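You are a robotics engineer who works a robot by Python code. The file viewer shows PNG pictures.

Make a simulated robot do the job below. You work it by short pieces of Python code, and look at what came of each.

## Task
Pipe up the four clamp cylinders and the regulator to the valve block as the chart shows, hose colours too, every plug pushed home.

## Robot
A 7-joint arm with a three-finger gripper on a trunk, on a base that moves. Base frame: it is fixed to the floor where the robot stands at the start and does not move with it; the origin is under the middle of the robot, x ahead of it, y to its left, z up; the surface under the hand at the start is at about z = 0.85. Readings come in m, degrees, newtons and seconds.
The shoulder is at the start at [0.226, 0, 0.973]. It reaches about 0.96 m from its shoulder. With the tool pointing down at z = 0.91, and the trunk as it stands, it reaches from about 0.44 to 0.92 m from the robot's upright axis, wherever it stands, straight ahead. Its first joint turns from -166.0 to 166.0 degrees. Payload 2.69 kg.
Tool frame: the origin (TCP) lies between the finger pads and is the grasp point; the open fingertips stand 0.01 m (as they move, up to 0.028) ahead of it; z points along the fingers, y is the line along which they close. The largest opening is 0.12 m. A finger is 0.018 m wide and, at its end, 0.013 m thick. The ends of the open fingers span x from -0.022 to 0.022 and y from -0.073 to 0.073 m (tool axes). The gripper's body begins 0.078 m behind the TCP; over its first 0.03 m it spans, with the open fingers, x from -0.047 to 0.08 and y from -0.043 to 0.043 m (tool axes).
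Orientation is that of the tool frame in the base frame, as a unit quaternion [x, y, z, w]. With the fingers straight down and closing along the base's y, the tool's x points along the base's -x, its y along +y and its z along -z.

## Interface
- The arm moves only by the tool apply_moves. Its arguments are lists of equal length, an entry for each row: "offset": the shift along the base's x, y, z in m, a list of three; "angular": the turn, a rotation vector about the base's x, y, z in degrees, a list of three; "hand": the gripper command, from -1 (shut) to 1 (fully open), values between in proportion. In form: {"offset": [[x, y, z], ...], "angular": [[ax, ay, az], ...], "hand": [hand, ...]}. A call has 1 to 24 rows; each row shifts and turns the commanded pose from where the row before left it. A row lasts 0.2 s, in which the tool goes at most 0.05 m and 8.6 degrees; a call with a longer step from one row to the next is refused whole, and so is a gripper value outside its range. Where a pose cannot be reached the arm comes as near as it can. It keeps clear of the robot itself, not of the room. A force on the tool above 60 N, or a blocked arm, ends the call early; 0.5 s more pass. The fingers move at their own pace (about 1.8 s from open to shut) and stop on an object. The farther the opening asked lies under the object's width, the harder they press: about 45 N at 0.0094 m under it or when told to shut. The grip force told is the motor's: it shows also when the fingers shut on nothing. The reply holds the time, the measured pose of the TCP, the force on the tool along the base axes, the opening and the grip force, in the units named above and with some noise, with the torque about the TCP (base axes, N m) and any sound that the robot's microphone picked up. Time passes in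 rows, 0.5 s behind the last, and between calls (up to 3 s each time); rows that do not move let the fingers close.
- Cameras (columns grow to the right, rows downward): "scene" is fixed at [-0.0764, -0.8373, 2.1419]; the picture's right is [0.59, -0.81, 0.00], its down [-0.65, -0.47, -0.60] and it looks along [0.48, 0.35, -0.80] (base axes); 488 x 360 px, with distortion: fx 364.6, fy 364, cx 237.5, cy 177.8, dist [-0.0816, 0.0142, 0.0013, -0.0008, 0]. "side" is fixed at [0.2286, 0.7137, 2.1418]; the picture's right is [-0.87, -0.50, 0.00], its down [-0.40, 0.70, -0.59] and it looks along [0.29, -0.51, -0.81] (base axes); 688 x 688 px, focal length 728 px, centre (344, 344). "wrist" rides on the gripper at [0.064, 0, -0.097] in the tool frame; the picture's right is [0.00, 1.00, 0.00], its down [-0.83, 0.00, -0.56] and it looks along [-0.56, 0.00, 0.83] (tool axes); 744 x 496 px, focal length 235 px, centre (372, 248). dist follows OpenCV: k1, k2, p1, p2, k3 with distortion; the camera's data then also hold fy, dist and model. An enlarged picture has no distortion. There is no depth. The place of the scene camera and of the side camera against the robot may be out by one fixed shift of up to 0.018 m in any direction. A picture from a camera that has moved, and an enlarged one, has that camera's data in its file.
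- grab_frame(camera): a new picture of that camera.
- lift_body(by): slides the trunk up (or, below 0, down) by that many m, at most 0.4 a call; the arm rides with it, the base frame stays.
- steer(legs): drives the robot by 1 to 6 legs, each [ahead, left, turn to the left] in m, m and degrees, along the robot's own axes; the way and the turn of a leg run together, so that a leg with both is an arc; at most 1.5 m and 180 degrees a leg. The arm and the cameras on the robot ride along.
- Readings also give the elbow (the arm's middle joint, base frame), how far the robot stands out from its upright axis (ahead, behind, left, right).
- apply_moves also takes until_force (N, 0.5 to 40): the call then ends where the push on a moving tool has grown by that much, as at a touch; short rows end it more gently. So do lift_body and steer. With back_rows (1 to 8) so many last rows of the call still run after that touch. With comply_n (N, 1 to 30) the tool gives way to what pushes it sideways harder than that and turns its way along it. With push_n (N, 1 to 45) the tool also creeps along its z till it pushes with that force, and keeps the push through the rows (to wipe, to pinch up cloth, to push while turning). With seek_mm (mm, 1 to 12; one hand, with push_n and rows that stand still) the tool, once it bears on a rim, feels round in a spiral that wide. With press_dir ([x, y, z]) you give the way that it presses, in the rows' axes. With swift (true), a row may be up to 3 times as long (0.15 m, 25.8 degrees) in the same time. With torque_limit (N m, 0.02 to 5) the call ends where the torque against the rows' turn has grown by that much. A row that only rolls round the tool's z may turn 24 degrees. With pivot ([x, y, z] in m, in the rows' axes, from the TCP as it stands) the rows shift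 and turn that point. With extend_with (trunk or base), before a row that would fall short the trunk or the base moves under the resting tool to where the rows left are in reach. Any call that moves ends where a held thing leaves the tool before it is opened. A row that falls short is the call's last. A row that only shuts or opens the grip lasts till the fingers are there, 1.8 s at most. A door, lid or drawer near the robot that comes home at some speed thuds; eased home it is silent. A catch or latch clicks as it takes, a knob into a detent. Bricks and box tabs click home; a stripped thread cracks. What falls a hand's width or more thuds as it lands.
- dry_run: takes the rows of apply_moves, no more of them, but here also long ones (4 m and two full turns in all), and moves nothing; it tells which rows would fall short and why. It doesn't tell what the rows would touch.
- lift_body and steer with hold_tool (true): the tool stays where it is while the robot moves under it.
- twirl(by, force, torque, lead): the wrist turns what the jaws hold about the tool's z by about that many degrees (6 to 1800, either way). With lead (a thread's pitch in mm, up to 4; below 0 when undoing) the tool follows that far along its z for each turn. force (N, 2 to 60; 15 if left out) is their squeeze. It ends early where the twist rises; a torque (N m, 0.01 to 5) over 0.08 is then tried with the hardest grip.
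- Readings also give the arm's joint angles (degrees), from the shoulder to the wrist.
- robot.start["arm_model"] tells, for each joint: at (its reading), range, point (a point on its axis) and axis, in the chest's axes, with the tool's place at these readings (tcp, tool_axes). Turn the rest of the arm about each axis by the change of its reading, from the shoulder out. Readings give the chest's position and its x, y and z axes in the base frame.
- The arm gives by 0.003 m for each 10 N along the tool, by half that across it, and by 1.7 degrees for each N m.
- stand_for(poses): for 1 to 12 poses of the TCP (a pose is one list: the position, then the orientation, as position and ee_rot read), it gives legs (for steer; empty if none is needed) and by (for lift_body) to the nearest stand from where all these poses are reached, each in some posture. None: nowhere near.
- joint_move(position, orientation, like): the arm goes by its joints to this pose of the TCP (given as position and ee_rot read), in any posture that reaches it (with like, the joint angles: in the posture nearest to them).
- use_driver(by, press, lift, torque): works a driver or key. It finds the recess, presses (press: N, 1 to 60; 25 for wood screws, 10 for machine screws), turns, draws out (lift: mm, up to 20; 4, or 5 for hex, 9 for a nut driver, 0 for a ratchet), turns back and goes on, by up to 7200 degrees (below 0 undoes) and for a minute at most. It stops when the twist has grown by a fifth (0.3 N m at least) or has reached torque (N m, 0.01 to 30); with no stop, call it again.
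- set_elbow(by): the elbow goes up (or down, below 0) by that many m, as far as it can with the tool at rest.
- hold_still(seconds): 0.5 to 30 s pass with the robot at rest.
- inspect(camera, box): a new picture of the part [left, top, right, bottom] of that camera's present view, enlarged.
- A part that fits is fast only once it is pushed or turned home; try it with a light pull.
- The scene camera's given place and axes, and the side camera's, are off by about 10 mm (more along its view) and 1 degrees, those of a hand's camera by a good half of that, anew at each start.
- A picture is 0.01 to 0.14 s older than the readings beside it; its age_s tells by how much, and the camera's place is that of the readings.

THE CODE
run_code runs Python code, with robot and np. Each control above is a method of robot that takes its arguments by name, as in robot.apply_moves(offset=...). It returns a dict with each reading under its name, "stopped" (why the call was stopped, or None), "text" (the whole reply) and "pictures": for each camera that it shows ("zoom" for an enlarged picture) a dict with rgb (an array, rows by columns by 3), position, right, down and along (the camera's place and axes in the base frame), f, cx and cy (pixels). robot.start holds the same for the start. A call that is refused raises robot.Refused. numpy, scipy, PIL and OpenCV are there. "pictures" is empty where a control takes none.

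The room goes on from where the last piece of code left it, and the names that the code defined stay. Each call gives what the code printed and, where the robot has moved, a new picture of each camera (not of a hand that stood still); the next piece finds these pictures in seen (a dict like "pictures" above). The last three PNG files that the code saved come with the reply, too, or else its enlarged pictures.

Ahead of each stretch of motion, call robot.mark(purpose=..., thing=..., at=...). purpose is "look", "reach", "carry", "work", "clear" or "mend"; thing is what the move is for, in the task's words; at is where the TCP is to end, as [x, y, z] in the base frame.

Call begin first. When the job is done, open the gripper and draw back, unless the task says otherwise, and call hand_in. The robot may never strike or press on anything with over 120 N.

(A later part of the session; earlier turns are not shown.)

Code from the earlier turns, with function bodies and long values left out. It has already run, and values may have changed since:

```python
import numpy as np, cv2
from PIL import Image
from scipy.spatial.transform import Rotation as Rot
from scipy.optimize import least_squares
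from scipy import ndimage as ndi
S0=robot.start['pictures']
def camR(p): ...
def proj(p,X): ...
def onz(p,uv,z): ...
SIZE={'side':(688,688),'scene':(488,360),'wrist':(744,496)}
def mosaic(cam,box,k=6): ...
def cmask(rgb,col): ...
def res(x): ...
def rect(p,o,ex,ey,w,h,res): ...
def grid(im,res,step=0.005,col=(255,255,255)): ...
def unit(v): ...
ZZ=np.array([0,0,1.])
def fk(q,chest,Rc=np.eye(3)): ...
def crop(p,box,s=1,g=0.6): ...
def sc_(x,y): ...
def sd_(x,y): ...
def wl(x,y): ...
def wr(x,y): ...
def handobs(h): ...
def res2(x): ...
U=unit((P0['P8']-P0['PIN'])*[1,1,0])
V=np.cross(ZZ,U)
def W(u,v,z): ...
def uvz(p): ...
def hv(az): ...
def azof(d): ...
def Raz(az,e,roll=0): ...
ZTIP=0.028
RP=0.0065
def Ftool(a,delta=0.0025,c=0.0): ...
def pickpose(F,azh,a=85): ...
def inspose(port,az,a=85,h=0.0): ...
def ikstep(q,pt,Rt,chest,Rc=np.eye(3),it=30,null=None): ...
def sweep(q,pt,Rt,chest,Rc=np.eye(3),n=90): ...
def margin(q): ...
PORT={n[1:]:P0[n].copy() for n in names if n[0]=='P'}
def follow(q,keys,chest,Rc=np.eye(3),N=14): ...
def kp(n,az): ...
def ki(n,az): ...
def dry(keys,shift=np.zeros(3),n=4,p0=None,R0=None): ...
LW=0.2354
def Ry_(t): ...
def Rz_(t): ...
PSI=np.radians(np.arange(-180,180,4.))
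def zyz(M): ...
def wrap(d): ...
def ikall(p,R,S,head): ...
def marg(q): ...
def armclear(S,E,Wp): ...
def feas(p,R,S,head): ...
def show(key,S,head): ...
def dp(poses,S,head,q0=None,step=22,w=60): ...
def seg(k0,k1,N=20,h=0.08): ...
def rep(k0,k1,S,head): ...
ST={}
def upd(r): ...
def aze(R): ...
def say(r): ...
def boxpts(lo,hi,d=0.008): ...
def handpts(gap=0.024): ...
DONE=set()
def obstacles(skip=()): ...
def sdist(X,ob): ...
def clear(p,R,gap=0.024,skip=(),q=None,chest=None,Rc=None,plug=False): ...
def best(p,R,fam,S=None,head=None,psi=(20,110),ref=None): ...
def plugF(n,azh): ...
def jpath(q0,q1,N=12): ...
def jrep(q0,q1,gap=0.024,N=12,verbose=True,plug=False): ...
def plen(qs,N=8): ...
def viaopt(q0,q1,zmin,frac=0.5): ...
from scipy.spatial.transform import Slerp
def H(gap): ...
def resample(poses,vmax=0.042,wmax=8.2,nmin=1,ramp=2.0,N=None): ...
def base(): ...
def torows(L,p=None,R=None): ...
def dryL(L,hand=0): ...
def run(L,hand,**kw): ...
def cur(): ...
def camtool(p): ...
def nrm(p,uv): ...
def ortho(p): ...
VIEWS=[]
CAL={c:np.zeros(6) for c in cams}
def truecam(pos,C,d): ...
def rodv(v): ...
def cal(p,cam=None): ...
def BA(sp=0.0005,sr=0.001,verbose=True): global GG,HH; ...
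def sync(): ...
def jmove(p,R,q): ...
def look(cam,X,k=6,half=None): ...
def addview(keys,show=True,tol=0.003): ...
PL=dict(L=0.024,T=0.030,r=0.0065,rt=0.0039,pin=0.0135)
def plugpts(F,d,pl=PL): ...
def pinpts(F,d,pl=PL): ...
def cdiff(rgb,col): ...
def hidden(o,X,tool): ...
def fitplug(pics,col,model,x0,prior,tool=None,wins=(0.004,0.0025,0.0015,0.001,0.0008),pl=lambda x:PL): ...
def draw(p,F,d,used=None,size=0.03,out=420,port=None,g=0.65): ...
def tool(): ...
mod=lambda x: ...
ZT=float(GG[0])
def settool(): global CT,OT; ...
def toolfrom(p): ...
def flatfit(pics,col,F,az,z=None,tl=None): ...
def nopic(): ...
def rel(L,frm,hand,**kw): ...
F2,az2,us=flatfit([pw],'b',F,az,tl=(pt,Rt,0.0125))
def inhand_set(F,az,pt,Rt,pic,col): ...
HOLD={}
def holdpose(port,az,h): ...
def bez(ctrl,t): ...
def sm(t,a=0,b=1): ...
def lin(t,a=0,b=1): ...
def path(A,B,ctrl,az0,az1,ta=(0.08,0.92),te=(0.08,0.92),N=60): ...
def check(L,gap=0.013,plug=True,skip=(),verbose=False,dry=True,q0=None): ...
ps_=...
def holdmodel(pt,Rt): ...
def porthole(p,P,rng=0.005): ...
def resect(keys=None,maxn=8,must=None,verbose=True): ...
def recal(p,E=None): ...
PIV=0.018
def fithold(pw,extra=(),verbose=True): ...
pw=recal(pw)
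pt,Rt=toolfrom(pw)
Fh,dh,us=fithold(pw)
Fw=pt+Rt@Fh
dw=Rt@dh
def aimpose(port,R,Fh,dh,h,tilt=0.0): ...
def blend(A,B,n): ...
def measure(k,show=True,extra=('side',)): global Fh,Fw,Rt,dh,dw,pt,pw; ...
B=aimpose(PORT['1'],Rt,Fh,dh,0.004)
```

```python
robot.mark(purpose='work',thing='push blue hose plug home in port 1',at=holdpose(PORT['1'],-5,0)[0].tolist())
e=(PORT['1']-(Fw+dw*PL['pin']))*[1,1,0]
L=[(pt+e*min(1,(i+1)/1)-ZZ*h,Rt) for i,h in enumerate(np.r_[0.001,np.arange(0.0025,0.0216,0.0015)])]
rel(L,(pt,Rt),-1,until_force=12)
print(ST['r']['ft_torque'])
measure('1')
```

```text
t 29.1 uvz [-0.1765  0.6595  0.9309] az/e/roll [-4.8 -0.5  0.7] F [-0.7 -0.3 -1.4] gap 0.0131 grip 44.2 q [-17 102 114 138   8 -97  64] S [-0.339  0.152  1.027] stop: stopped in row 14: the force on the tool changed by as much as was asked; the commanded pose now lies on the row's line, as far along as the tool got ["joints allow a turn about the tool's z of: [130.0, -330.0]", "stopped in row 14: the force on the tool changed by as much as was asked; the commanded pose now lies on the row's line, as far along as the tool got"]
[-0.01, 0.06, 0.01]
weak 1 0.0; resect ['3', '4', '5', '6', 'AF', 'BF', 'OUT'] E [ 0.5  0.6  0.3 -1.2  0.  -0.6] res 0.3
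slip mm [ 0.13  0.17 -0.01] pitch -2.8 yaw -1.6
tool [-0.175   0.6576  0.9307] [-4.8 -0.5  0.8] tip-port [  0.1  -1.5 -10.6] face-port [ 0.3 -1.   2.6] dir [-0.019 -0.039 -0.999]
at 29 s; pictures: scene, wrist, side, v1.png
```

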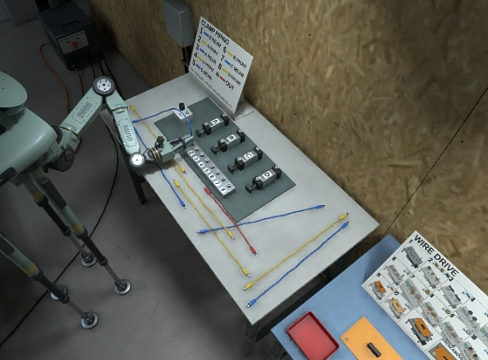

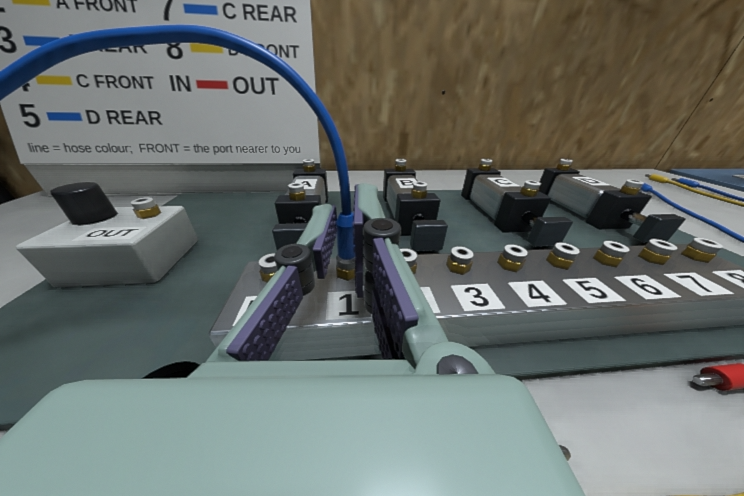

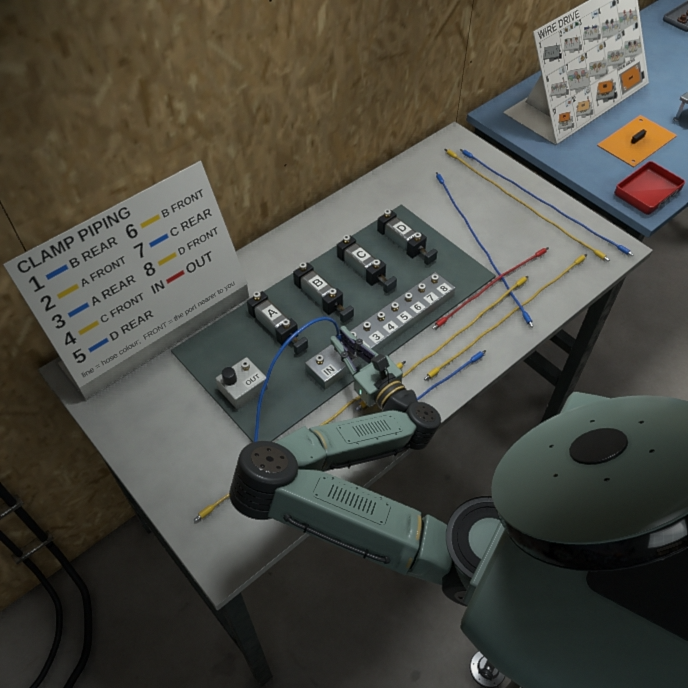

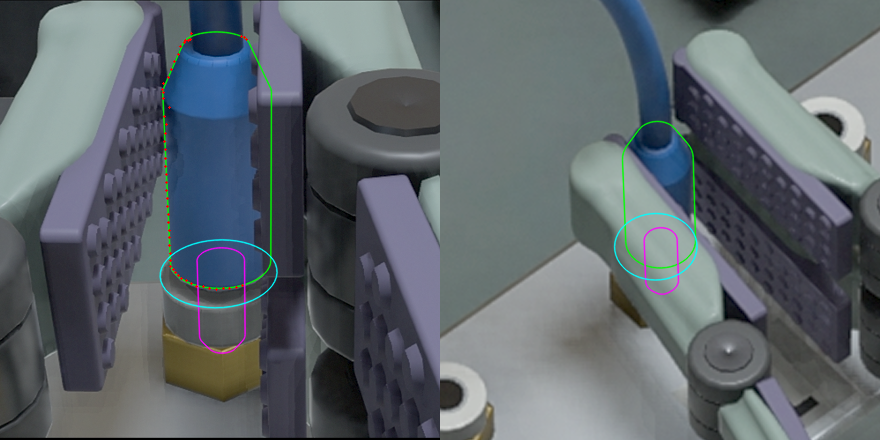

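```python
L=[(pt-ZZ*h,Rt) for h in np.arange(1,12)*0.00075]
rel(L,(pt,Rt),-1,until_force=26)
print(ST['r']['ft_torque'])
measure('1')
```

```text
t 31.6 uvz [-0.175   0.6585  0.9283] az/e/roll [-4.8 -1.1  0.8] F [ 0.6 -1.6 10.2] gap 0.0131 grip 44.9 q [-17 101 115 138   9 -97  64] S [-0.34   0.151  1.027] stop: None ["joints allow a turn about the tool's z of: [130.0, -330.0]", 'heard: snap']
[-0.13, -0.16, 0.05]
weak 1 0.0; resect ['2', '3', '4', '5', 'AF', '6', 'BF'] E [ 1.3  0.6 -0.7 -0.2  1.2 -1.2] res 0.2
slip mm [ 0.14  0.17 -0.02] pitch -3.3 yaw -1.5
tool [-0.1752  0.6573  0.9285] [-4.8 -1.   0.9] tip-port [  0.   -1.7 -12.5] face-port [ 0.2 -1.2  0.6] dir [-0.014 -0.039 -0.999]
at 32 s; pictures: scene, wrist, side, v1.png
```

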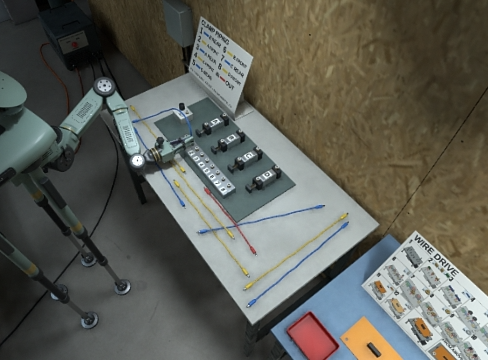

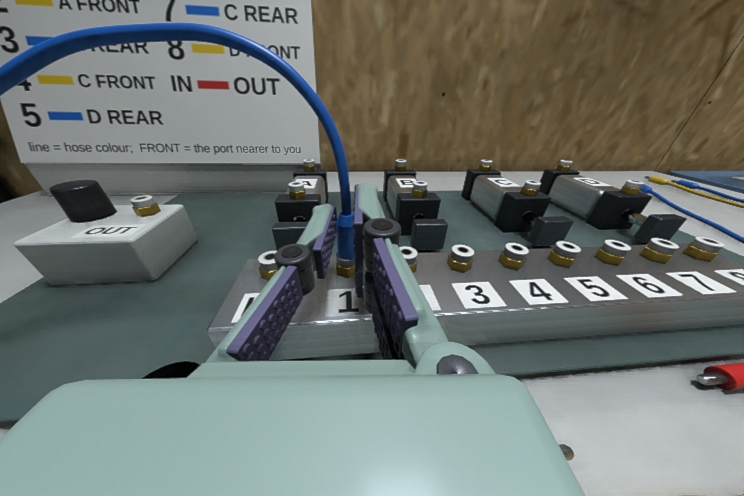

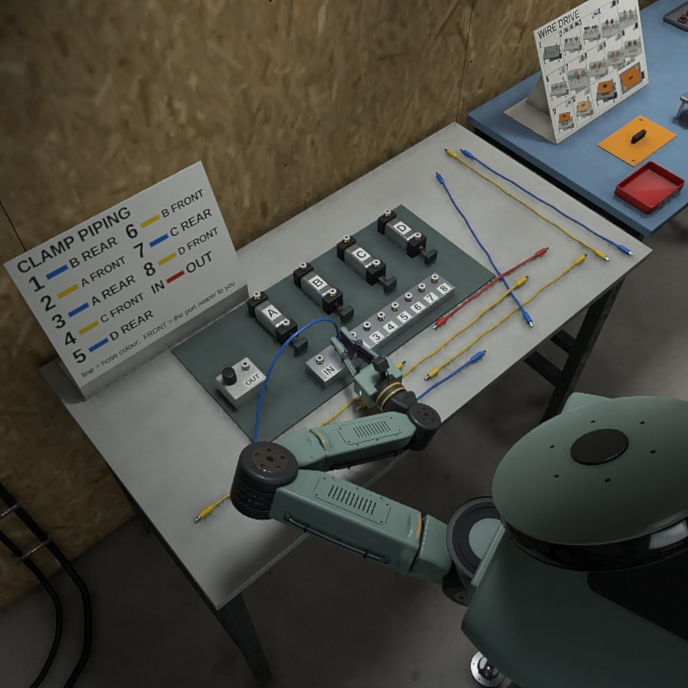

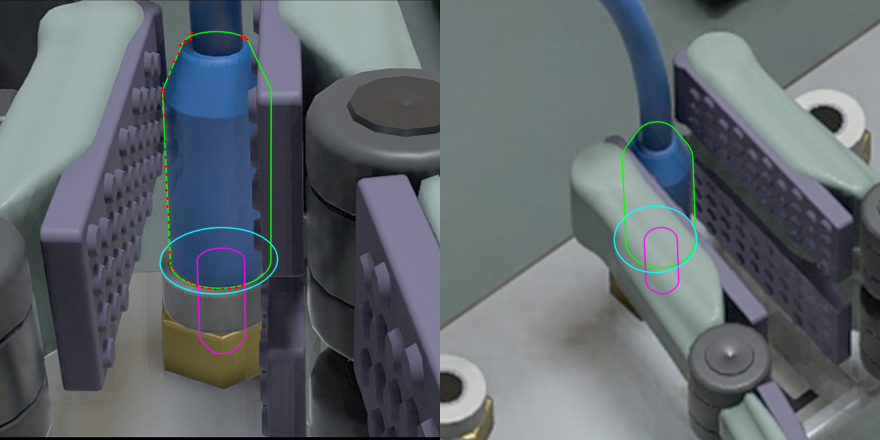

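```python
def tug(up,k):
    z0=toolfrom(cal(ST['w']))[0][2]
    r=say(robot.apply_moves(offset=[[0,0,up*0.6],[0,0,up*0.4],[0,0,0],[0,0,0]],angular=[[0,0,0]]*4,hand=[-1]*4)); sync()
    print('rose mm',round((toolfrom(cal(ST['w']))[0][2]-z0)*1000,1)); return r
tug(0.0085,'1'); measure('1')
```

```text
t 32.5 uvz [-0.1754  0.6598  0.9296] az/e/roll [-4.5  0.3  0.6] F [-1.2 -2.8 -9.2] gap 0.0131 grip 44.7 q [-17 102 114 138   7 -96  65] S [-0.341  0.151  1.027] stop: None ['mean force: [-0.92, 1.77, -7.11]', "joints allow a turn about the tool's z of: [130.0, -330.0]"]
rose mm 1.9
weak 1 0.0; resect ['3', '4', '5', 'AF', '6', 'BF', 'OUT'] E [ 0.8  1.1  0.9 -0.8 -0.4 -0.4] res 0.4
slip mm [ 0.11  0.16 -0.03] pitch -2.7 yaw -1.6
tool [-0.1751  0.658   0.9291] [-4.8  0.3  0.7] tip-port [ -0.   -1.6 -12.5] face-port [ 0.2 -0.9  0.7] dir [-0.019 -0.052 -0.998]
at 33 s; pictures: scene, wrist, side, v1.png
```

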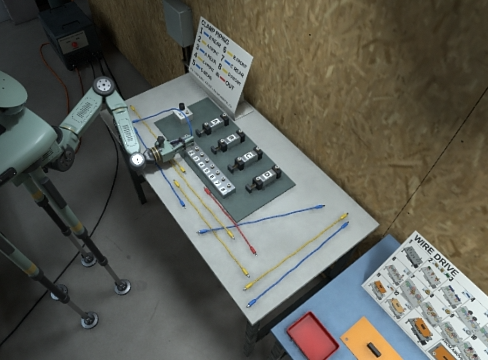

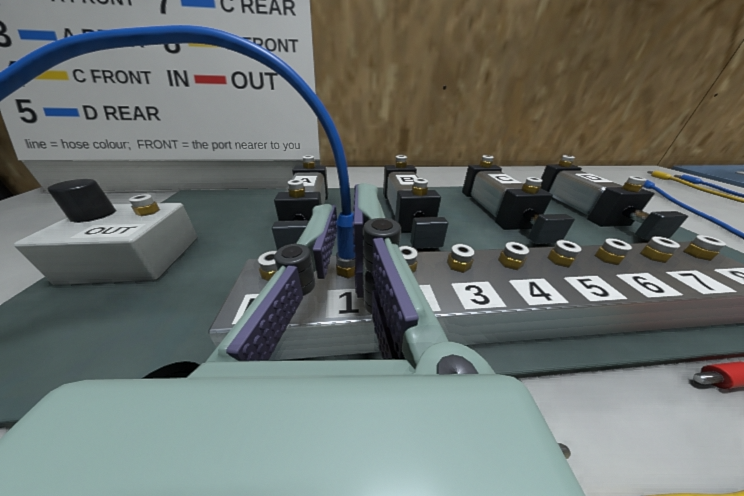

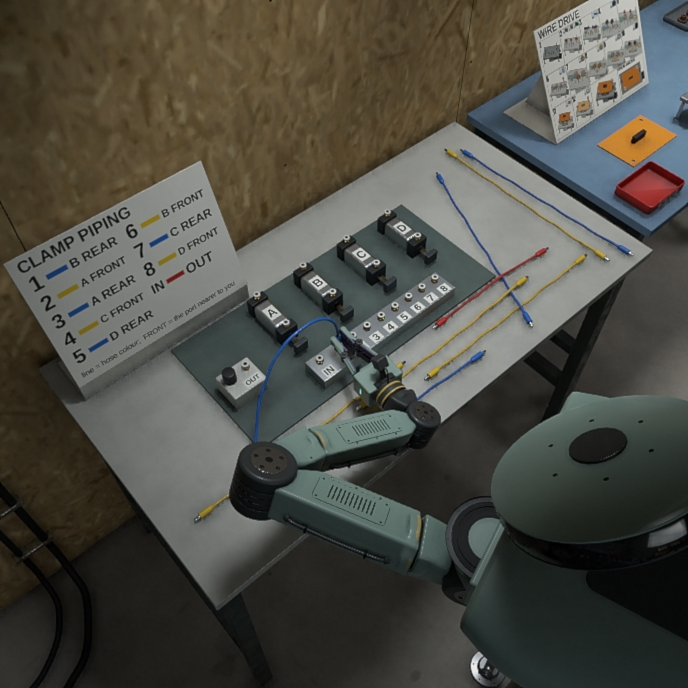

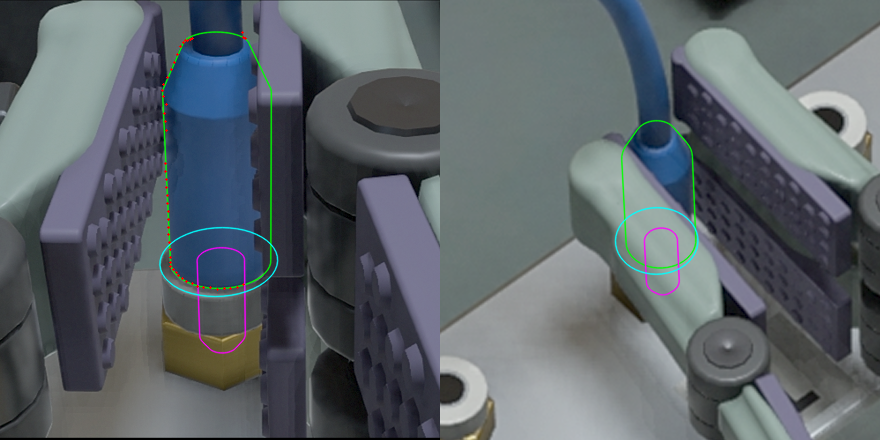

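```python
DONE.add('1')
def topview(cam,c,w,h,res=0.0005,k=None,z=None):
    z=ZT+RP if z is None else z
    b=cal(S0[cam],cam); X=np.array([W(c[0]+a*w/2,c[1]+bb*h/2,z) for a in (-1,1) for bb in (-1,1)]); uv=proj(b,X); lo=uv.min(0); hi=uv.max(0)
    Wd,Hd=SIZE[cam]; box=[max(0,lo[0]),max(0,lo[1]),min(Wd,hi[0]),min(Hd,hi[1])]
    k=k or (6 if cam=='scene' else 3); m=mosaic(cam,box,k); q=cal(m)
    return q,grid(rect(q,W(c[0],c[1],z),U,V,w,h,res),res,0.05)
qs,im=topview('scene',(-0.45,0.6),0.4,0.36,0.0006)
Image.fromarray(np.hstack([im,cv2.resize(qs['rgb'],None,fx=600/qs['rgb'].shape[0],fy=600/qs['rgb'].shape[0])[:600]])).save('v1.png')
```

```text
at 33 s; pictures: v1.png
```

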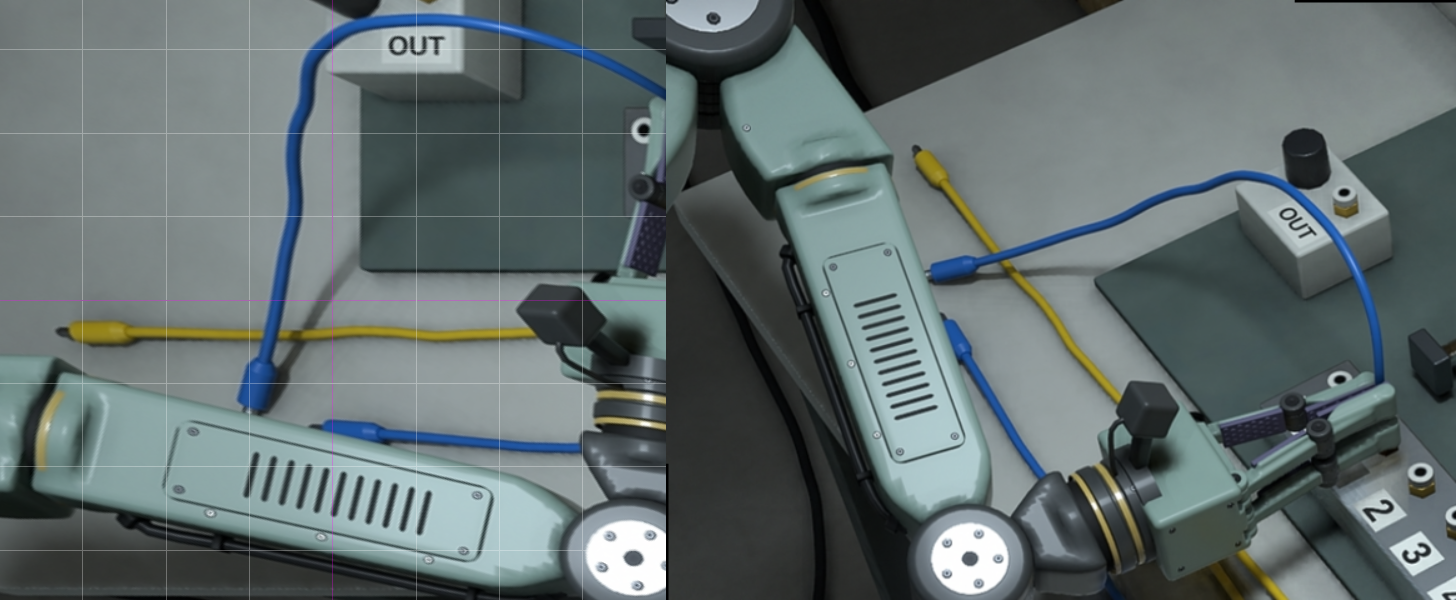

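```python
def release(back=0.05,up=0.02,dz=-0.003,gap=0.024,mark=None):
    pt,Rt=toolfrom(cal(ST['w'])); hz=unit(Rt[:,2]*[1,1,0]); end=pt-hz*back+ZZ*up
    robot.mark(purpose='clear',thing=mark,at=end.tolist())
    offs=[ZZ*dz,ZZ*0,-hz*back*0.2,-hz*back*0.45+ZZ*up*0.4,-hz*back*0.35+ZZ*up*0.6]
    r=say(robot.apply_moves(offset=[o.tolist() for o in offs],angular=[[0,0,0]]*5,hand=[-1]+[H(gap)]*4)); sync(); return r
release(dz=-0.0035,mark='blue hose plug in port 1')
Fg=W(-0.492,0.535,0.858)
a=look('scene',Fg); b=look('side',Fg); c=look('wrist',PORT['1']+ZZ*0.01)
Image.fromarray(np.hstack([np.pad(a['rgb'],((0,136),(0,0),(0,0))),b['rgb'][96:592,96:592],draw(c,PORT['1'],-ZZ,out=496,port=PORT['1'])])).save('v1.png')
```

```text
t 34.2 uvz [-0.1799  0.6088  0.9497] az/e/roll [-4.9 -0.2  1. ] F [ 0.1  0.6 -0.6] gap 0.0233 grip 0.1 q [ -18  102  112  146    6 -104   66] S [-0.341  0.151  1.027] stop: None ["joints allow a turn about the tool's z of: [130.0, -350.0]"]
at 34 s; pictures: scene, wrist, side, v1.png
```

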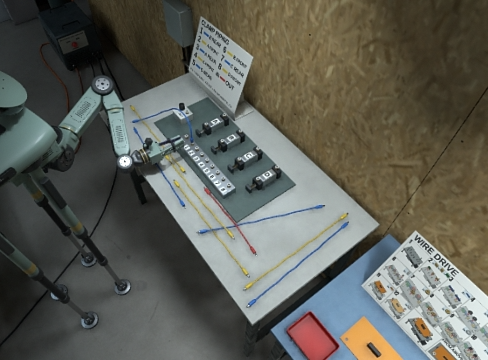

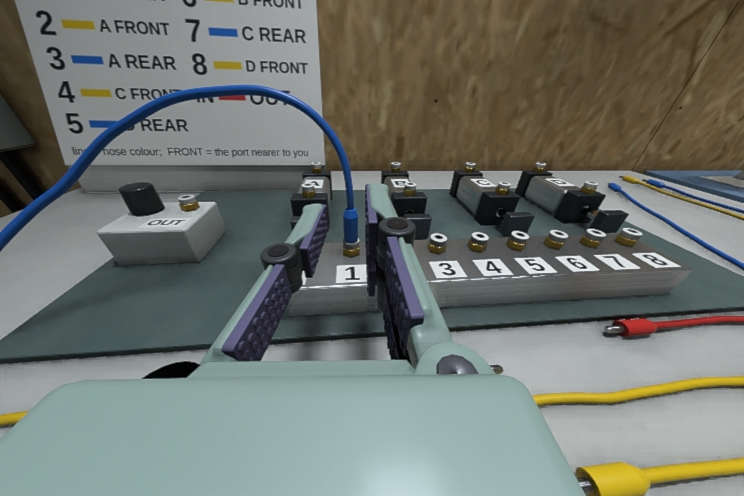

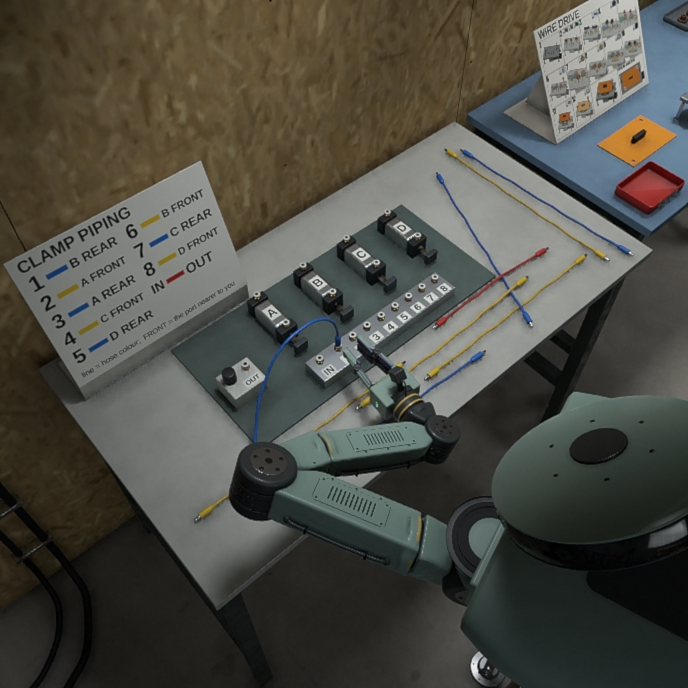

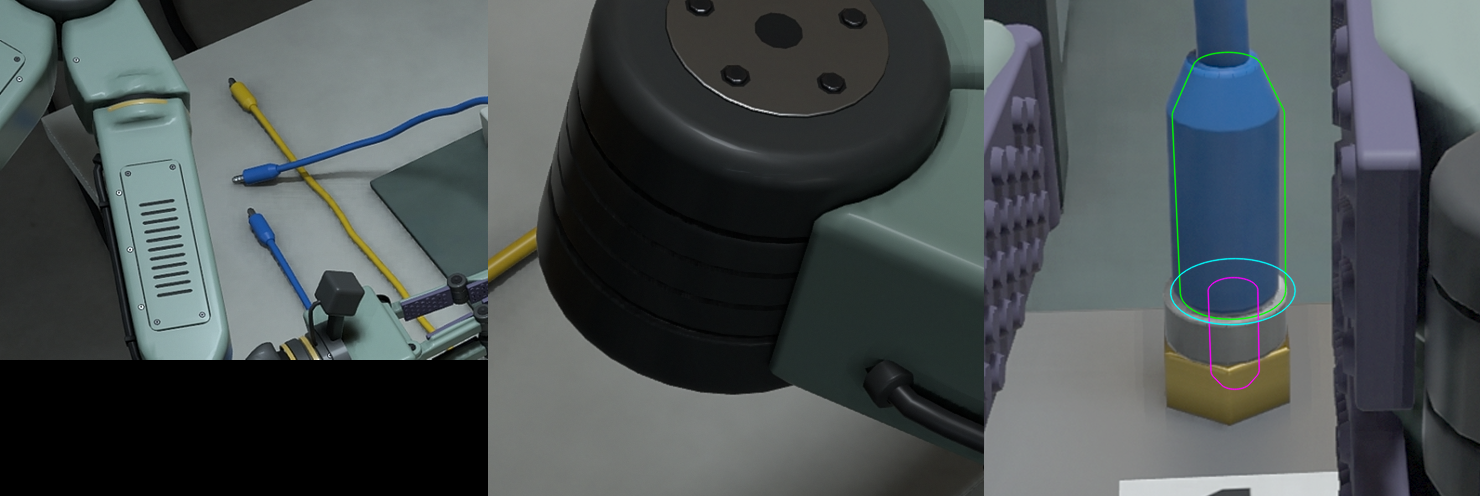

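```python
def pdir(az,b): b=np.radians(b); return -hv(az)*np.cos(b)-ZZ*np.sin(b)
def lowest(F,d):
    cb=np.sqrt(1-d[2]**2); return min(F[2]-RP*cb,(F-d*PL['L'])[2]-RP*cb,(F+d*PL['pin'])[2]-0.002*cb,(F+d*(PL['pin']-0.0015))[2]-0.003*cb)
def freefit(pics,col,F,az,b,tl=None,zs=0.0005,bs=30,zt=None,wins=(0.005,0.003,0.002,0.0012,0.0008)):
    zt=ZT if zt is None else zt
    mod=lambda x:(np.array(x[:3]),pdir(np.degrees(x[3]*20),np.degrees(x[4]*20)))
    x0=np.r_[F,np.radians(az)/20,np.radians(b)/20]
    x,us,s=fitplug(pics,col,mod,x0,lambda x:np.array([(lowest(*mod(x))-zt)/zs,(np.degrees(x[4]*20)-b)/bs]),tool=tl,wins=wins)
    F,d=mod(x); az,b=np.degrees(x[3]*20),np.degrees(x[4]*20)
    print('plug',uvz(F).round(4),'az',round(az,1),'tilt',round(b,1),'low mm',round((lowest(F,d)-zt)*1000,1),'n',[len(u) for u in us],'cost',round(s.cost,1))
    return F,az,b,us
def guess(p,tip,rear,b):
    T=onz(p,tip,ZT+0.003 if b>15 else ZT+RP); Rr=onz(p,rear,T[2]+0.0427*np.sin(np.radians(b))); d=unit(T-Rr)
    return T-d*PL['pin'],azof(-d),b
for b0 in (15,25,35):
    F,az,b,us=freefit([a],'b',*guess(a,(233,181),(279,170),b0),bs=10)
def grasptool(a,depth,sc):
    a=np.radians(a); d=np.array([-np.sin(a),0,np.cos(a)]); return np.array([-0.022,0,ZTIP-depth])+d*sc,d
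def pickpose2(F,az,b,a,depth,sc):
    R=Raz(az,180-a-b); return F-R@grasptool(a,depth,sc)[0],R
F,az,b,us=freefit([a],'b',*guess(a,(233,181),(279,170),25),bs=5)
Image.fromarray(draw(a,F,pdir(az,b),us[0],out=300)).save('v1.png')
pg,Rg=pickpose2(F,az,b,72,0.005,0.003); ppre=pg-Rg[:,2]*0.055
qpre,m=best(ppre,Rg,0); print(qpre.round(),m,np.round(aze(Rg)))
jrep(ST['q'],qpre,0.024,10)
```

```text
plug [-0.4985  0.5384  0.8562] az -37.8 tilt 19.9 low mm -0.0 n [91] cost 6.2
plug [-0.4983  0.5385  0.8563] az -38.6 tilt 20.5 low mm -0.0 n [90] cost 6.8
plug [-0.4983  0.5386  0.8563] az -38.4 tilt 20.5 low mm -0.0 n [91] cost 6.8
plug [-0.4982  0.5386  0.8564] az -39.1 tilt 21.0 low mm -0.0 n [90] cost 6.0
[-63. 105.  77. 115.  71.  92.   3.] 19.075289812855544 [-39.  87.   0.]
[-0.181  0.609  0.95 ] z [0.08 1.   0.  ] x [-0.02 -0.    1.  ] 0.0 fing (38, 'blk0')
[-0.135  0.628  0.974] z [0.32 0.95 0.05] x [-0.16  0.    0.99] 0.055 fing (22, 'p1')
[-0.099  0.634  1.   ] z [0.54 0.84 0.09] x [-0.23  0.04  0.97] 0.099 fing (53, 'p1')
[-0.077  0.628  1.018] z [0.72 0.69 0.09] x [-0.21  0.09  0.97] 0.126 body (75, 'p1')
[-0.072  0.616  1.021] z [0.85 0.53 0.02] x [-0.11  0.14  0.98] 0.13 body (73, 'p1')
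[-0.086  0.606  1.008] z [ 0.91  0.4  -0.13] x [0.06 0.19 0.98] 0.111 body (70, 'p1')
[-0.124  0.6    0.982] z [ 0.89  0.3  -0.34] x [0.27 0.25 0.93] 0.066 fing (55, 'p1')
[-0.186  0.599  0.953] z [ 0.78  0.24 -0.58] x [0.49 0.33 0.81] 0.01 fing (39, 'blk0')
[-0.272  0.596  0.93 ] z [ 0.58  0.2  -0.79] x [0.66 0.45 0.6 ] 0.016 fing (28, 'blk0')
[-0.375  0.585  0.923] z [ 0.32  0.14 -0.94] x [0.72 0.61 0.34] 0.021 fing (39, 'plate')
[-0.485  0.555  0.936] z [ 0.03  0.04 -1.  ] x [0.63 0.78 0.05] 0.0 fing (58, 'table')
dev 0.13 worst (22, 'fing', 'p1') zmin 0.923
at 34 s; pictures: v1.png
```

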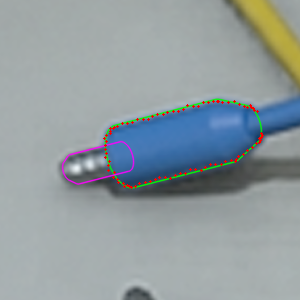

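```python
from scipy.interpolate import BSpline
from scipy.spatial import cKDTree
HOSE={}
def bsmat(nc,n):
    kn=np.r_[[0]*3,np.linspace(0,1,nc-2),[1]*3]; return BSpline(kn,np.eye(nc),3)(np.linspace(0,1,n))
NC=10; BM=bsmat(NC,46)
def hosefit(A,dA,B,dB,col,pics,Lh=0.456,init=None,bulge=None):
    """A,B hose exits, dA,dB directions leaving the plugs"""
    h=Lh/(NC-3)/3
    def ctrl(x): return np.vstack([A,A+dA*h,x.reshape(-1,3),B+dB*h,B])
    if init is None:
        k=max(0.08,(Lh-np.linalg.norm(B-A)*0.6)*0.6); bl=np.zeros(3) if bulge is None else bulge
        init=np.array([bez([A,A+dA*k+bl,B+dB*k+bl,B],t) for t in np.linspace(0,1,NC)[2:-2]])
    x=init.ravel(); T=[]
    for p in pics:
        m=cmask(p['rgb'],col)>{'b':0.2,'y':0.24,'r':0.25}[col]; m&=p['rgb'].max(2)>45; m=ndi.binary_opening(m); dt=ndi.distance_transform_edt(m); sk=(dt>=ndi.maximum_filter(dt,3)-0.6)&m
        yy,xx=np.nonzero(sk); T.append(np.c_[xx,yy]+.5)
    KD=[cKDTree(t) for t in T]
    for sig in (None,0.02,0.01,0.005,0.003,0.002):
        X=BM@ctrl(x); Cn=[]
        if sig:
            for p,kd,t in zip(pics,KD,T):
                uv=proj(p,X); z=(X-p['position'])@p['along']; dd,ii=kd.query(uv); tg=np.gradient(uv,axis=0); nv=np.c_[-tg[:,1],tg[:,0]]/np.linalg.norm(tg,axis=1)[:,None]
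                ok=(dd*z/p['f']<sig*2.5)&(z>0.02)&(uv[:,0]>0)&(uv[:,1]>0)&(uv[:,0]<p['rgb'].shape[1])&(uv[:,1]<p['rgb'].shape[0]); Cn.append((p,ok,t[ii[ok]],nv[ok],z[ok]/p['f']))
        def rs(x):
            X=BM@ctrl(x); D=np.diff(X,axis=0); l=np.linalg.norm(D,axis=1); k2=np.diff(D/l[:,None],axis=0)
            r=[(l-Lh/45)/0.001,k2.ravel()*6,np.minimum(0,X[:,2]-0.853)/0.002]
            for p,ok,e,nv,sc in Cn:
                v=((proj(p,X[ok])-e)*nv).sum(1)*sc/sig; r.append(np.sign(v)*np.sqrt(np.log1p(v*v))*1.5)
            return np.concatenate(r)
        x=least_squares(rs,x,x_scale=0.01,max_nfev=25).x
    return BM@ctrl(x)
def fixedpics(c=(-0.1,0.72),w=0.95,h=0.5,ks=(2,3)):
    out=[]
    for cam,k in zip(('side','scene'),ks):
        b=cal(S0[cam],cam); X=np.array([W(c[0]+a*w/2,c[1]+bb*h/2,z) for a in (-1,1) for bb in (-1,1) for z in (0.85,1.1)]); uv=proj(b,X); lo=uv.min(0); hi=uv.max(0); Wd,Hd=SIZE[cam]
        out.append(cal(mosaic(cam,[max(0,lo[0]),max(0,lo[1]),min(Wd,hi[0]),min(Hd,hi[1])],k)))
    return out
def showhoses(pics,name='v1.png',hgt=560,keys=None):
    ims=[]
    for p in pics:
        s=hgt/p['rgb'].shape[0]; im=cv2.resize(p['rgb'],None,fx=s,fy=s,interpolation=cv2.INTER_AREA)[:hgt]
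        for k,X in HOSE.items():
            if keys and k not in keys: continue
            for uv in proj(p,X[::2])*s: cv2.circle(im,(int(uv[0]),int(uv[1])),1,(255,255,255),-1)
        ims.append(np.pad(im,((0,hgt-im.shape[0]),(0,0),(0,0))))
    Image.fromarray(np.hstack(ims)).save(name)
def ex(k): return PORT[k]+ZZ*PL['T'],ZZ
pics=fixedpics((-0.3,0.66),0.5,0.35)+[cal(ST['w'])]
d=pdir(az,b); HOSE['1']=hosefit(*ex('1'),F-d*PL['T'],-d,'b',pics); print(uvz(HOSE['1'][::5]).round(3).tolist())
showhoses(pics,hgt=420)
def hoseclear(p,R,gap,q=None,skip=(),trim={}):
    parts={k:(X@R.T+p,0) for k,X in handpts(gap).items()}; parts['wrist']=((p-R[:,2]*LW)[None],0.045)
    if q is not None:
        P=fk(q,ST['chest'],ST['Rc'])[2]; t=np.linspace(0,1,14)[:,None]
        parts['fore']=(P[5]+(P[3]-P[5])*t*0.6,0.04); parts['elb']=(np.vstack([P[5]+(P[3]-P[5])*(0.6+0.4*t),P[3]+(P[1]-P[3])*t]),0.065)
    b=(999,'','')
    for h,X in HOSE.items():
        if h in skip: continue
        kd=cKDTree(X[:len(X)-trim.get(h,0)])
        for k,(Y,r) in parts.items(): b=min(b,(round((kd.query(Y)[0].min()-r-0.003)*1000),k,h))
    return b
def jbest(p,R,fam,q0=None,psi=(40,110),gap=0.024,top=1):
    q0=ST['q'] if q0 is None else q0; m,q=feas(p,R,ST['S'],ST['head']); out=[]
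    for i in range(len(PSI)):
        if m[fam,i]<4 or not psi[0]<=np.degrees(PSI[i])<=psi[1]: continue
        Lj=jpath(q0,q[fam,i],12); a,b_=Lj[0][1],Lj[-1][1]; dev=0; wc=(999,)
        for n,(qq,pp,RR) in enumerate(Lj):
            t=np.clip((pp-a)@(b_-a)/((b_-a)@(b_-a)),0,1); dev=max(dev,np.linalg.norm(pp-a-(b_-a)*t))
            if n==0: continue
            c=clear(pp,RR,gap,(),qq); k=min(c,key=lambda k:c[k][0]); wc=min(wc,(c[k][0],k,c[k][1],n),hoseclear(pp,RR,gap,qq)+(n,))
        sink=min(a[2],b_[2])-min(l[1][2] for l in Lj)
        out.append((min(wc[0],30)+min(m[fam,i],14)-1000*max(0,dev-0.18)-1000*max(0,sink-0.04),round(np.degrees(PSI[i])),round(m[fam,i]),round(dev,3),wc,q[fam,i].round(1)))
    out.sort(key=lambda o:-o[0])
    for o in out[:top]: print(o[1:5],o[5].round().astype(int))
    return out[0] if out else None
for hh,back in [(0.06,0),(0.09,0.01),(0.11,0.02)]:
    ppre=pg-Rg[:,2]*hh-hv(az)*back; o=jbest(ppre,Rg,0,top=2)
```

```text
[[-0.173, 0.683, 0.933], [-0.183, 0.689, 0.983], [-0.22, 0.696, 1.011], [-0.271, 0.697, 1.012], [-0.318, 0.692, 0.995], [-0.358, 0.68, 0.966], [-0.393, 0.661, 0.936], [-0.425, 0.634, 0.906], [-0.453, 0.6, 0.883], [-0.481, 0.56, 0.867]]
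(96, 13, np.float64(0.154), (24, 'fing', 'p1', 1)) [-60  96  70 115  76 102   0]
(100, 9, np.float64(0.163), (27, 'fing', 'p1', 1)) [-59  92  68 115  78 106  -1]
(92, 14, np.float64(0.148), (21, 'fing', 'p1', 1)) [-63 101  69 114  71 101   2]
(96, 11, np.float64(0.157), (24, 'fing', 'p1', 1)) [-61  98  67 114  73 104   1]
(92, 12, np.float64(0.149), (20, 'fing', 'p1', 1)) [-64 102  67 113  69 103   3]
(96, 9, np.float64(0.158), (23, 'fing', 'p1', 1)) [-63  99  65 113  71 106   2]
at 34 s; pictures: v1.png
```

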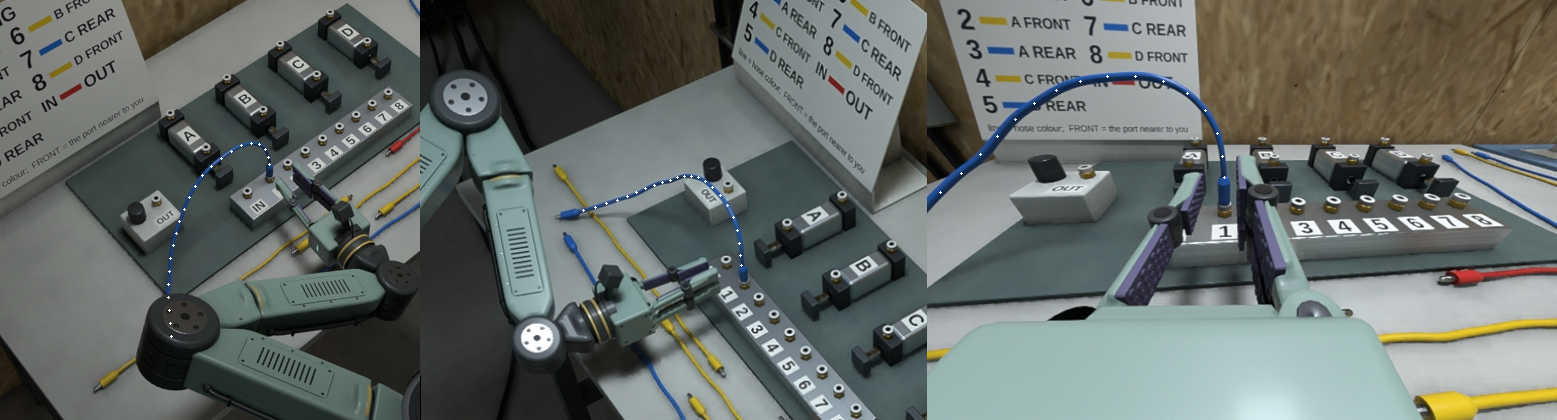

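```python
ppre=pg-Rg[:,2]*0.06; o=jbest(ppre,Rg,0)
robot.mark(purpose='reach',thing='blue hose, plug for B rear',at=pg.tolist())
jmove(ppre,Rg,o[5])
def plugview(col,F,az,b,cams=('scene','side'),keys=None,zs=0.001,bs=30,zt=None,res=True):
    global pw,pt,Rt
    ST['E']=np.zeros(6)
    if res: resect(keys=keys,maxn=6)
    d=pdir(az,b); pw=recal(look('wrist',F-d*0.008)); pt,Rt=toolfrom(pw); tl=(pt,Rt,ST['gap'])
    ps=[pw]+[look(c,F-d*0.008) for c in cams]
    F,az,b,us=freefit(ps,col,F,az,b,tl,zs=zs,bs=bs,zt=zt)
    Image.fromarray(np.hstack([draw(p,F,pdir(az,b),u,out=400,size=0.035) for p,u in zip(ps,us)])).save('v1.png'); return F,az,b
F,az,b=plugview('b',F,az,b)
```

```text
(96, 13, np.float64(0.154), (24, 'fing', 'p1', 1)) [-60  96  70 115  76 102   0]
t 39.4 uvz [-0.4851  0.5543  0.9422] az/e/roll [-38.9  87.1   0.3] F [-0.3 -0.1 -0.6] gap 0.0233 grip 0.0 q [-60  96  71 114  76 102   0] S [-0.34   0.151  1.029] stop: None []
  miss mm [ 0.2 -0.1  0.7] deg [-0.22 -0.15  0.2 ]
resect [] E [0. 0. 0. 0. 0. 0.] res None
plug [-0.4974  0.5381  0.8566] az -36.8 tilt 19.5 low mm 0.4 n [86, 91, 15] cost 36.5
at 39 s; pictures: scene, wrist, side, v1.png
```

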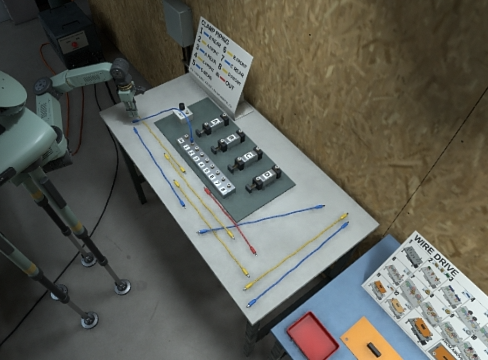

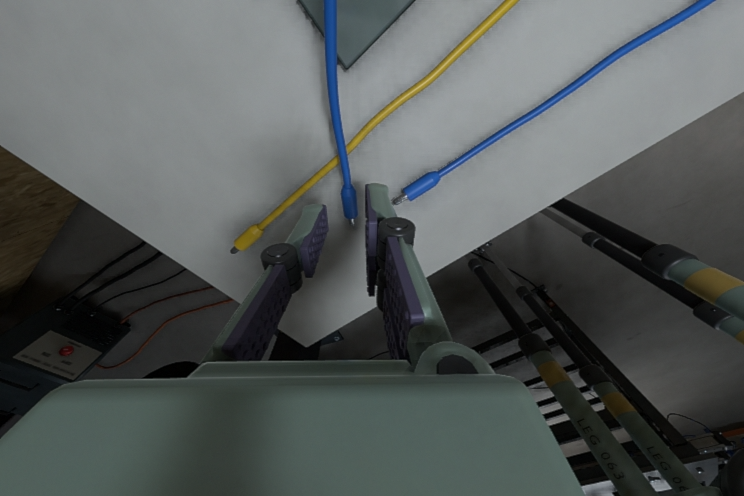

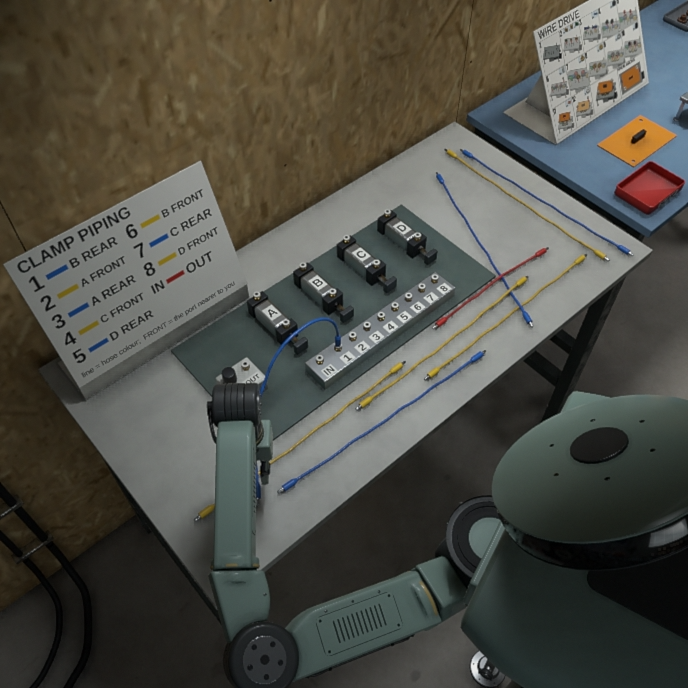

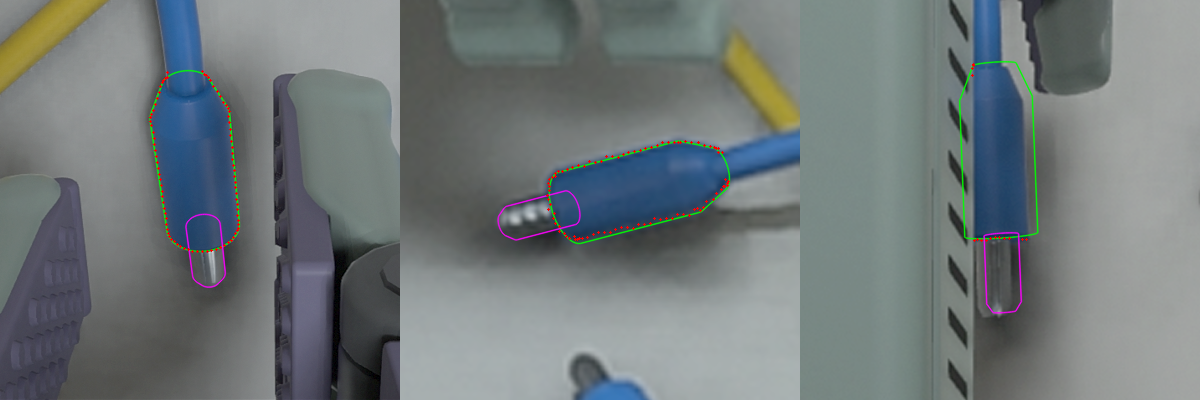

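```python
def descend(pg,Rg,gap=0.022,force=2.5,extra=0.0):
    ax_=-Rg[:,2]; h0=(pt-pg)@ax_; lat=pt-pg-ax_*h0
    n=max(4,int(np.ceil((h0-0.004)/0.005))); hs=np.r_[np.linspace(h0,0.004,n+1)[1:],0.002,0.0008,0.0]
    if extra: hs=np.r_[hs,np.arange(-0.0008,-extra-1e-6,-0.0008)]
    sl=Slerp([0,1],Rot.from_matrix([Rt,Rg])); L=[]; k=max(2,n//2)
    for i,h in enumerate(hs): t=min(1,(i+1)/k); L.append((pg+ax_*h+lat*(1-t),sl(t).as_matrix()))
    return rel(L,(pt,Rt),H(gap),until_force=force)
def pregrip(col,F,az,b,zs=0.001,zt=None):
    global pw,pt,Rt
    old=pw; d=pdir(az,b); pw=recal(look('wrist',F-d*0.008)); pt,Rt=toolfrom(pw)
    F,az,b,us=freefit([pw,old],col,F,az,b,(pt,Rt,ST['gap']),zs=zs,bs=3,zt=zt,wins=(0.003,0.002,0.0012,0.0008))
    HOLD.update(F=Rt.T@(F-pt),d=Rt.T@pdir(az,b),col=col,ref=pw); print('in tool',HOLD['F'].round(4),HOLD['d'].round(3))
    Image.fromarray(np.hstack([draw(p,F,pdir(az,b),u,out=400,size=0.03) for p,u in zip([pw,old],us)])).save('v1.png'); return F,az,b
pg,Rg=pickpose2(F,az,b,75,0.0043,0.003); print(grasptool(75,0.0043,0.003),clear(pg,Rg,0.022)['fing'])
descend(pg,Rg,0.021)
F,az,b=pregrip('b',F,az,b)
```

```text
(array([-0.02489778,  0.        ,  0.02447646]), array([-0.96592583,  0.        ,  0.25881905])) (4, 'table')
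t 42.5 uvz [-0.4857  0.5571  0.8843] az/e/roll [-37.   85.3  -0.5] F [ 0.4  0.9 -0.2] gap 0.0211 grip 0.1 q [-63  95  79 118  81  93  -1] S [-0.341  0.151  1.027] stop: None ["joints allow a turn about the tool's z of: [170.0, -180.0]"]
plug [-0.4981  0.5373  0.8547] az -36.3 tilt 17.1 low mm -1.0 n [4, 53] cost 8.9
in tool [-0.0252  0.0033  0.0272] [-0.977  0.011  0.215]
at 42 s; pictures: scene, wrist, side, v1.png
```

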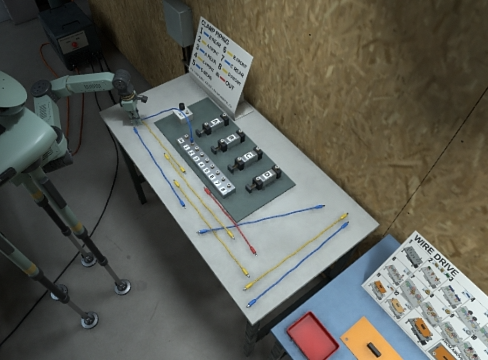

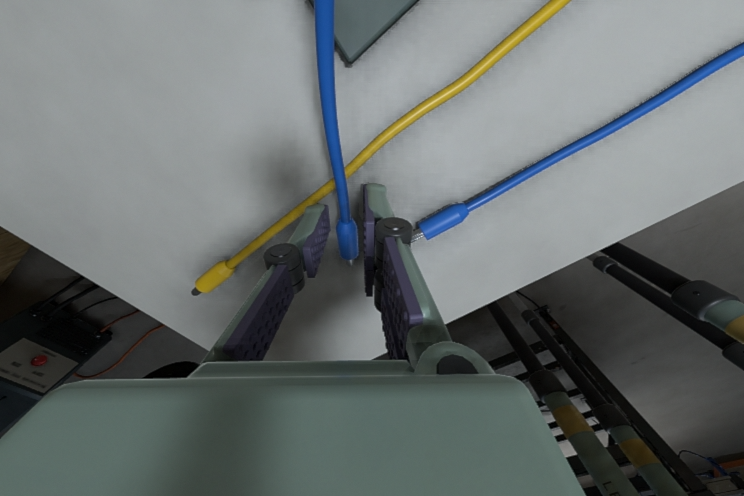

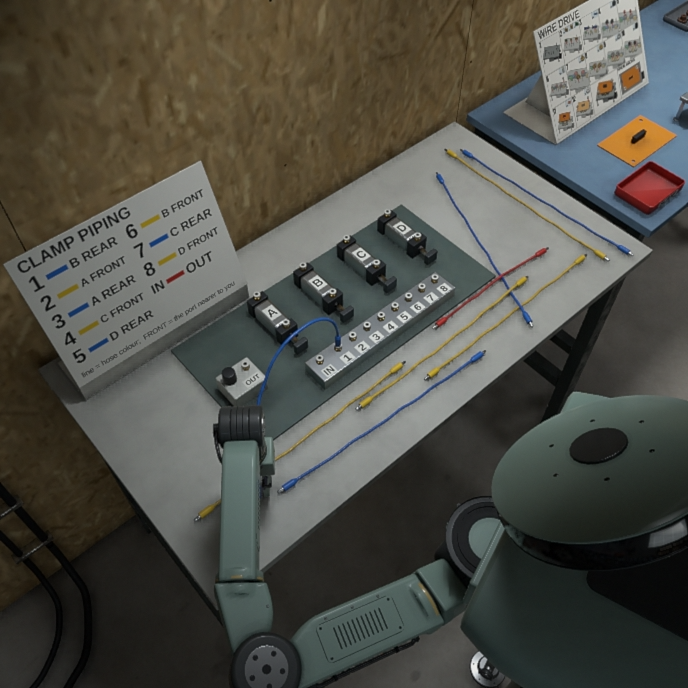

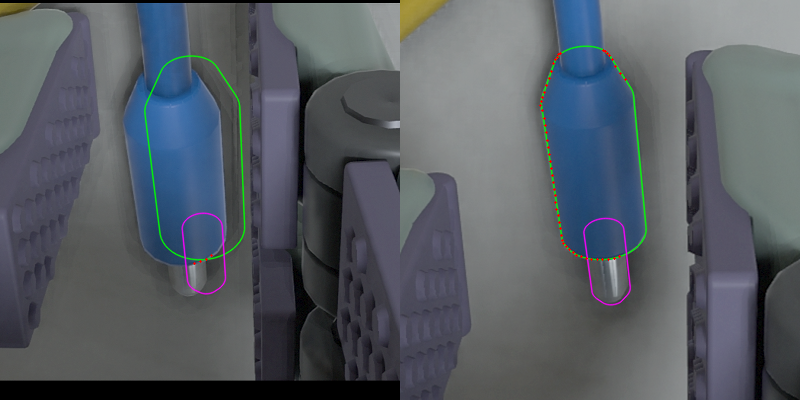

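```python
def toolfit(col,Ft,dt,sig=(0.003,0.003,0.0008),sa=3,wins=(0.004,0.0025,0.0015,0.001,0.0008),gap=None,pic=None):
    global pw,pt,Rt
    if pic is None:
        pt,Rt=toolfrom(cal(ST['w'])); pw=look('wrist',pt+Rt@(Ft-dt*0.007))
    else: pw=pic
    pt,Rt=toolfrom(pw)
    def mt(x): a=x[3]*20; b=x[4]*20; return x[:3],np.array([-np.cos(a)*np.cos(b),np.sin(b),np.sin(a)*np.cos(b)])
    def m(x): F,d=mt(x); return pt+Rt@F,Rt@d
    x0=np.r_[Ft,np.arctan2(dt[2],-dt[0])/20,np.arcsin(dt[1])/20]
    x,us,s=fitplug([pw],col,m,x0,lambda x:np.r_[(x[:3]-Ft)/sig,(x[3:]-x0[3:])*20/np.radians(sa)],tool=(pt,Rt,gap or ST['gap']),wins=wins)
    F,d=mt(x); print('in tool mm',(F*1000).round(1),'pitch',np.degrees(x[3]*20).round(1),'yaw',np.degrees(x[4]*20).round(1),'n',len(us[0]),'cost',round(s.cost,1))
    return F.copy(),d,us[0]
Ft,dt=grasptool(75,0.0043,0.003)
for sz in (0.0001,0.0008,0.01):
    Fh,dh,u=toolfit('b',Ft,dt,sig=(0.003,0.003,sz),pic=pw)
Fh,dh,u=toolfit('b',Ft,dt,pic=pw)
Image.fromarray(draw(pw,pt+Rt@Fh,Rt@dh,u,out=400)).save('v1.png')
```

```text
in tool mm [-23.8   0.8  24.5] pitch 15.1 yaw 0.2 n 81 cost 20.5
in tool mm [-24.4   0.7  25.3] pitch 14.3 yaw 0.3 n 81 cost 19.8
in tool mm [-24.7   0.7  25.5] pitch 14.1 yaw 0.4 n 81 cost 20.0
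in tool mm [-24.4   0.7  25.3] pitch 14.3 yaw 0.3 n 81 cost 19.8
at 42 s; pictures: v1.png
```

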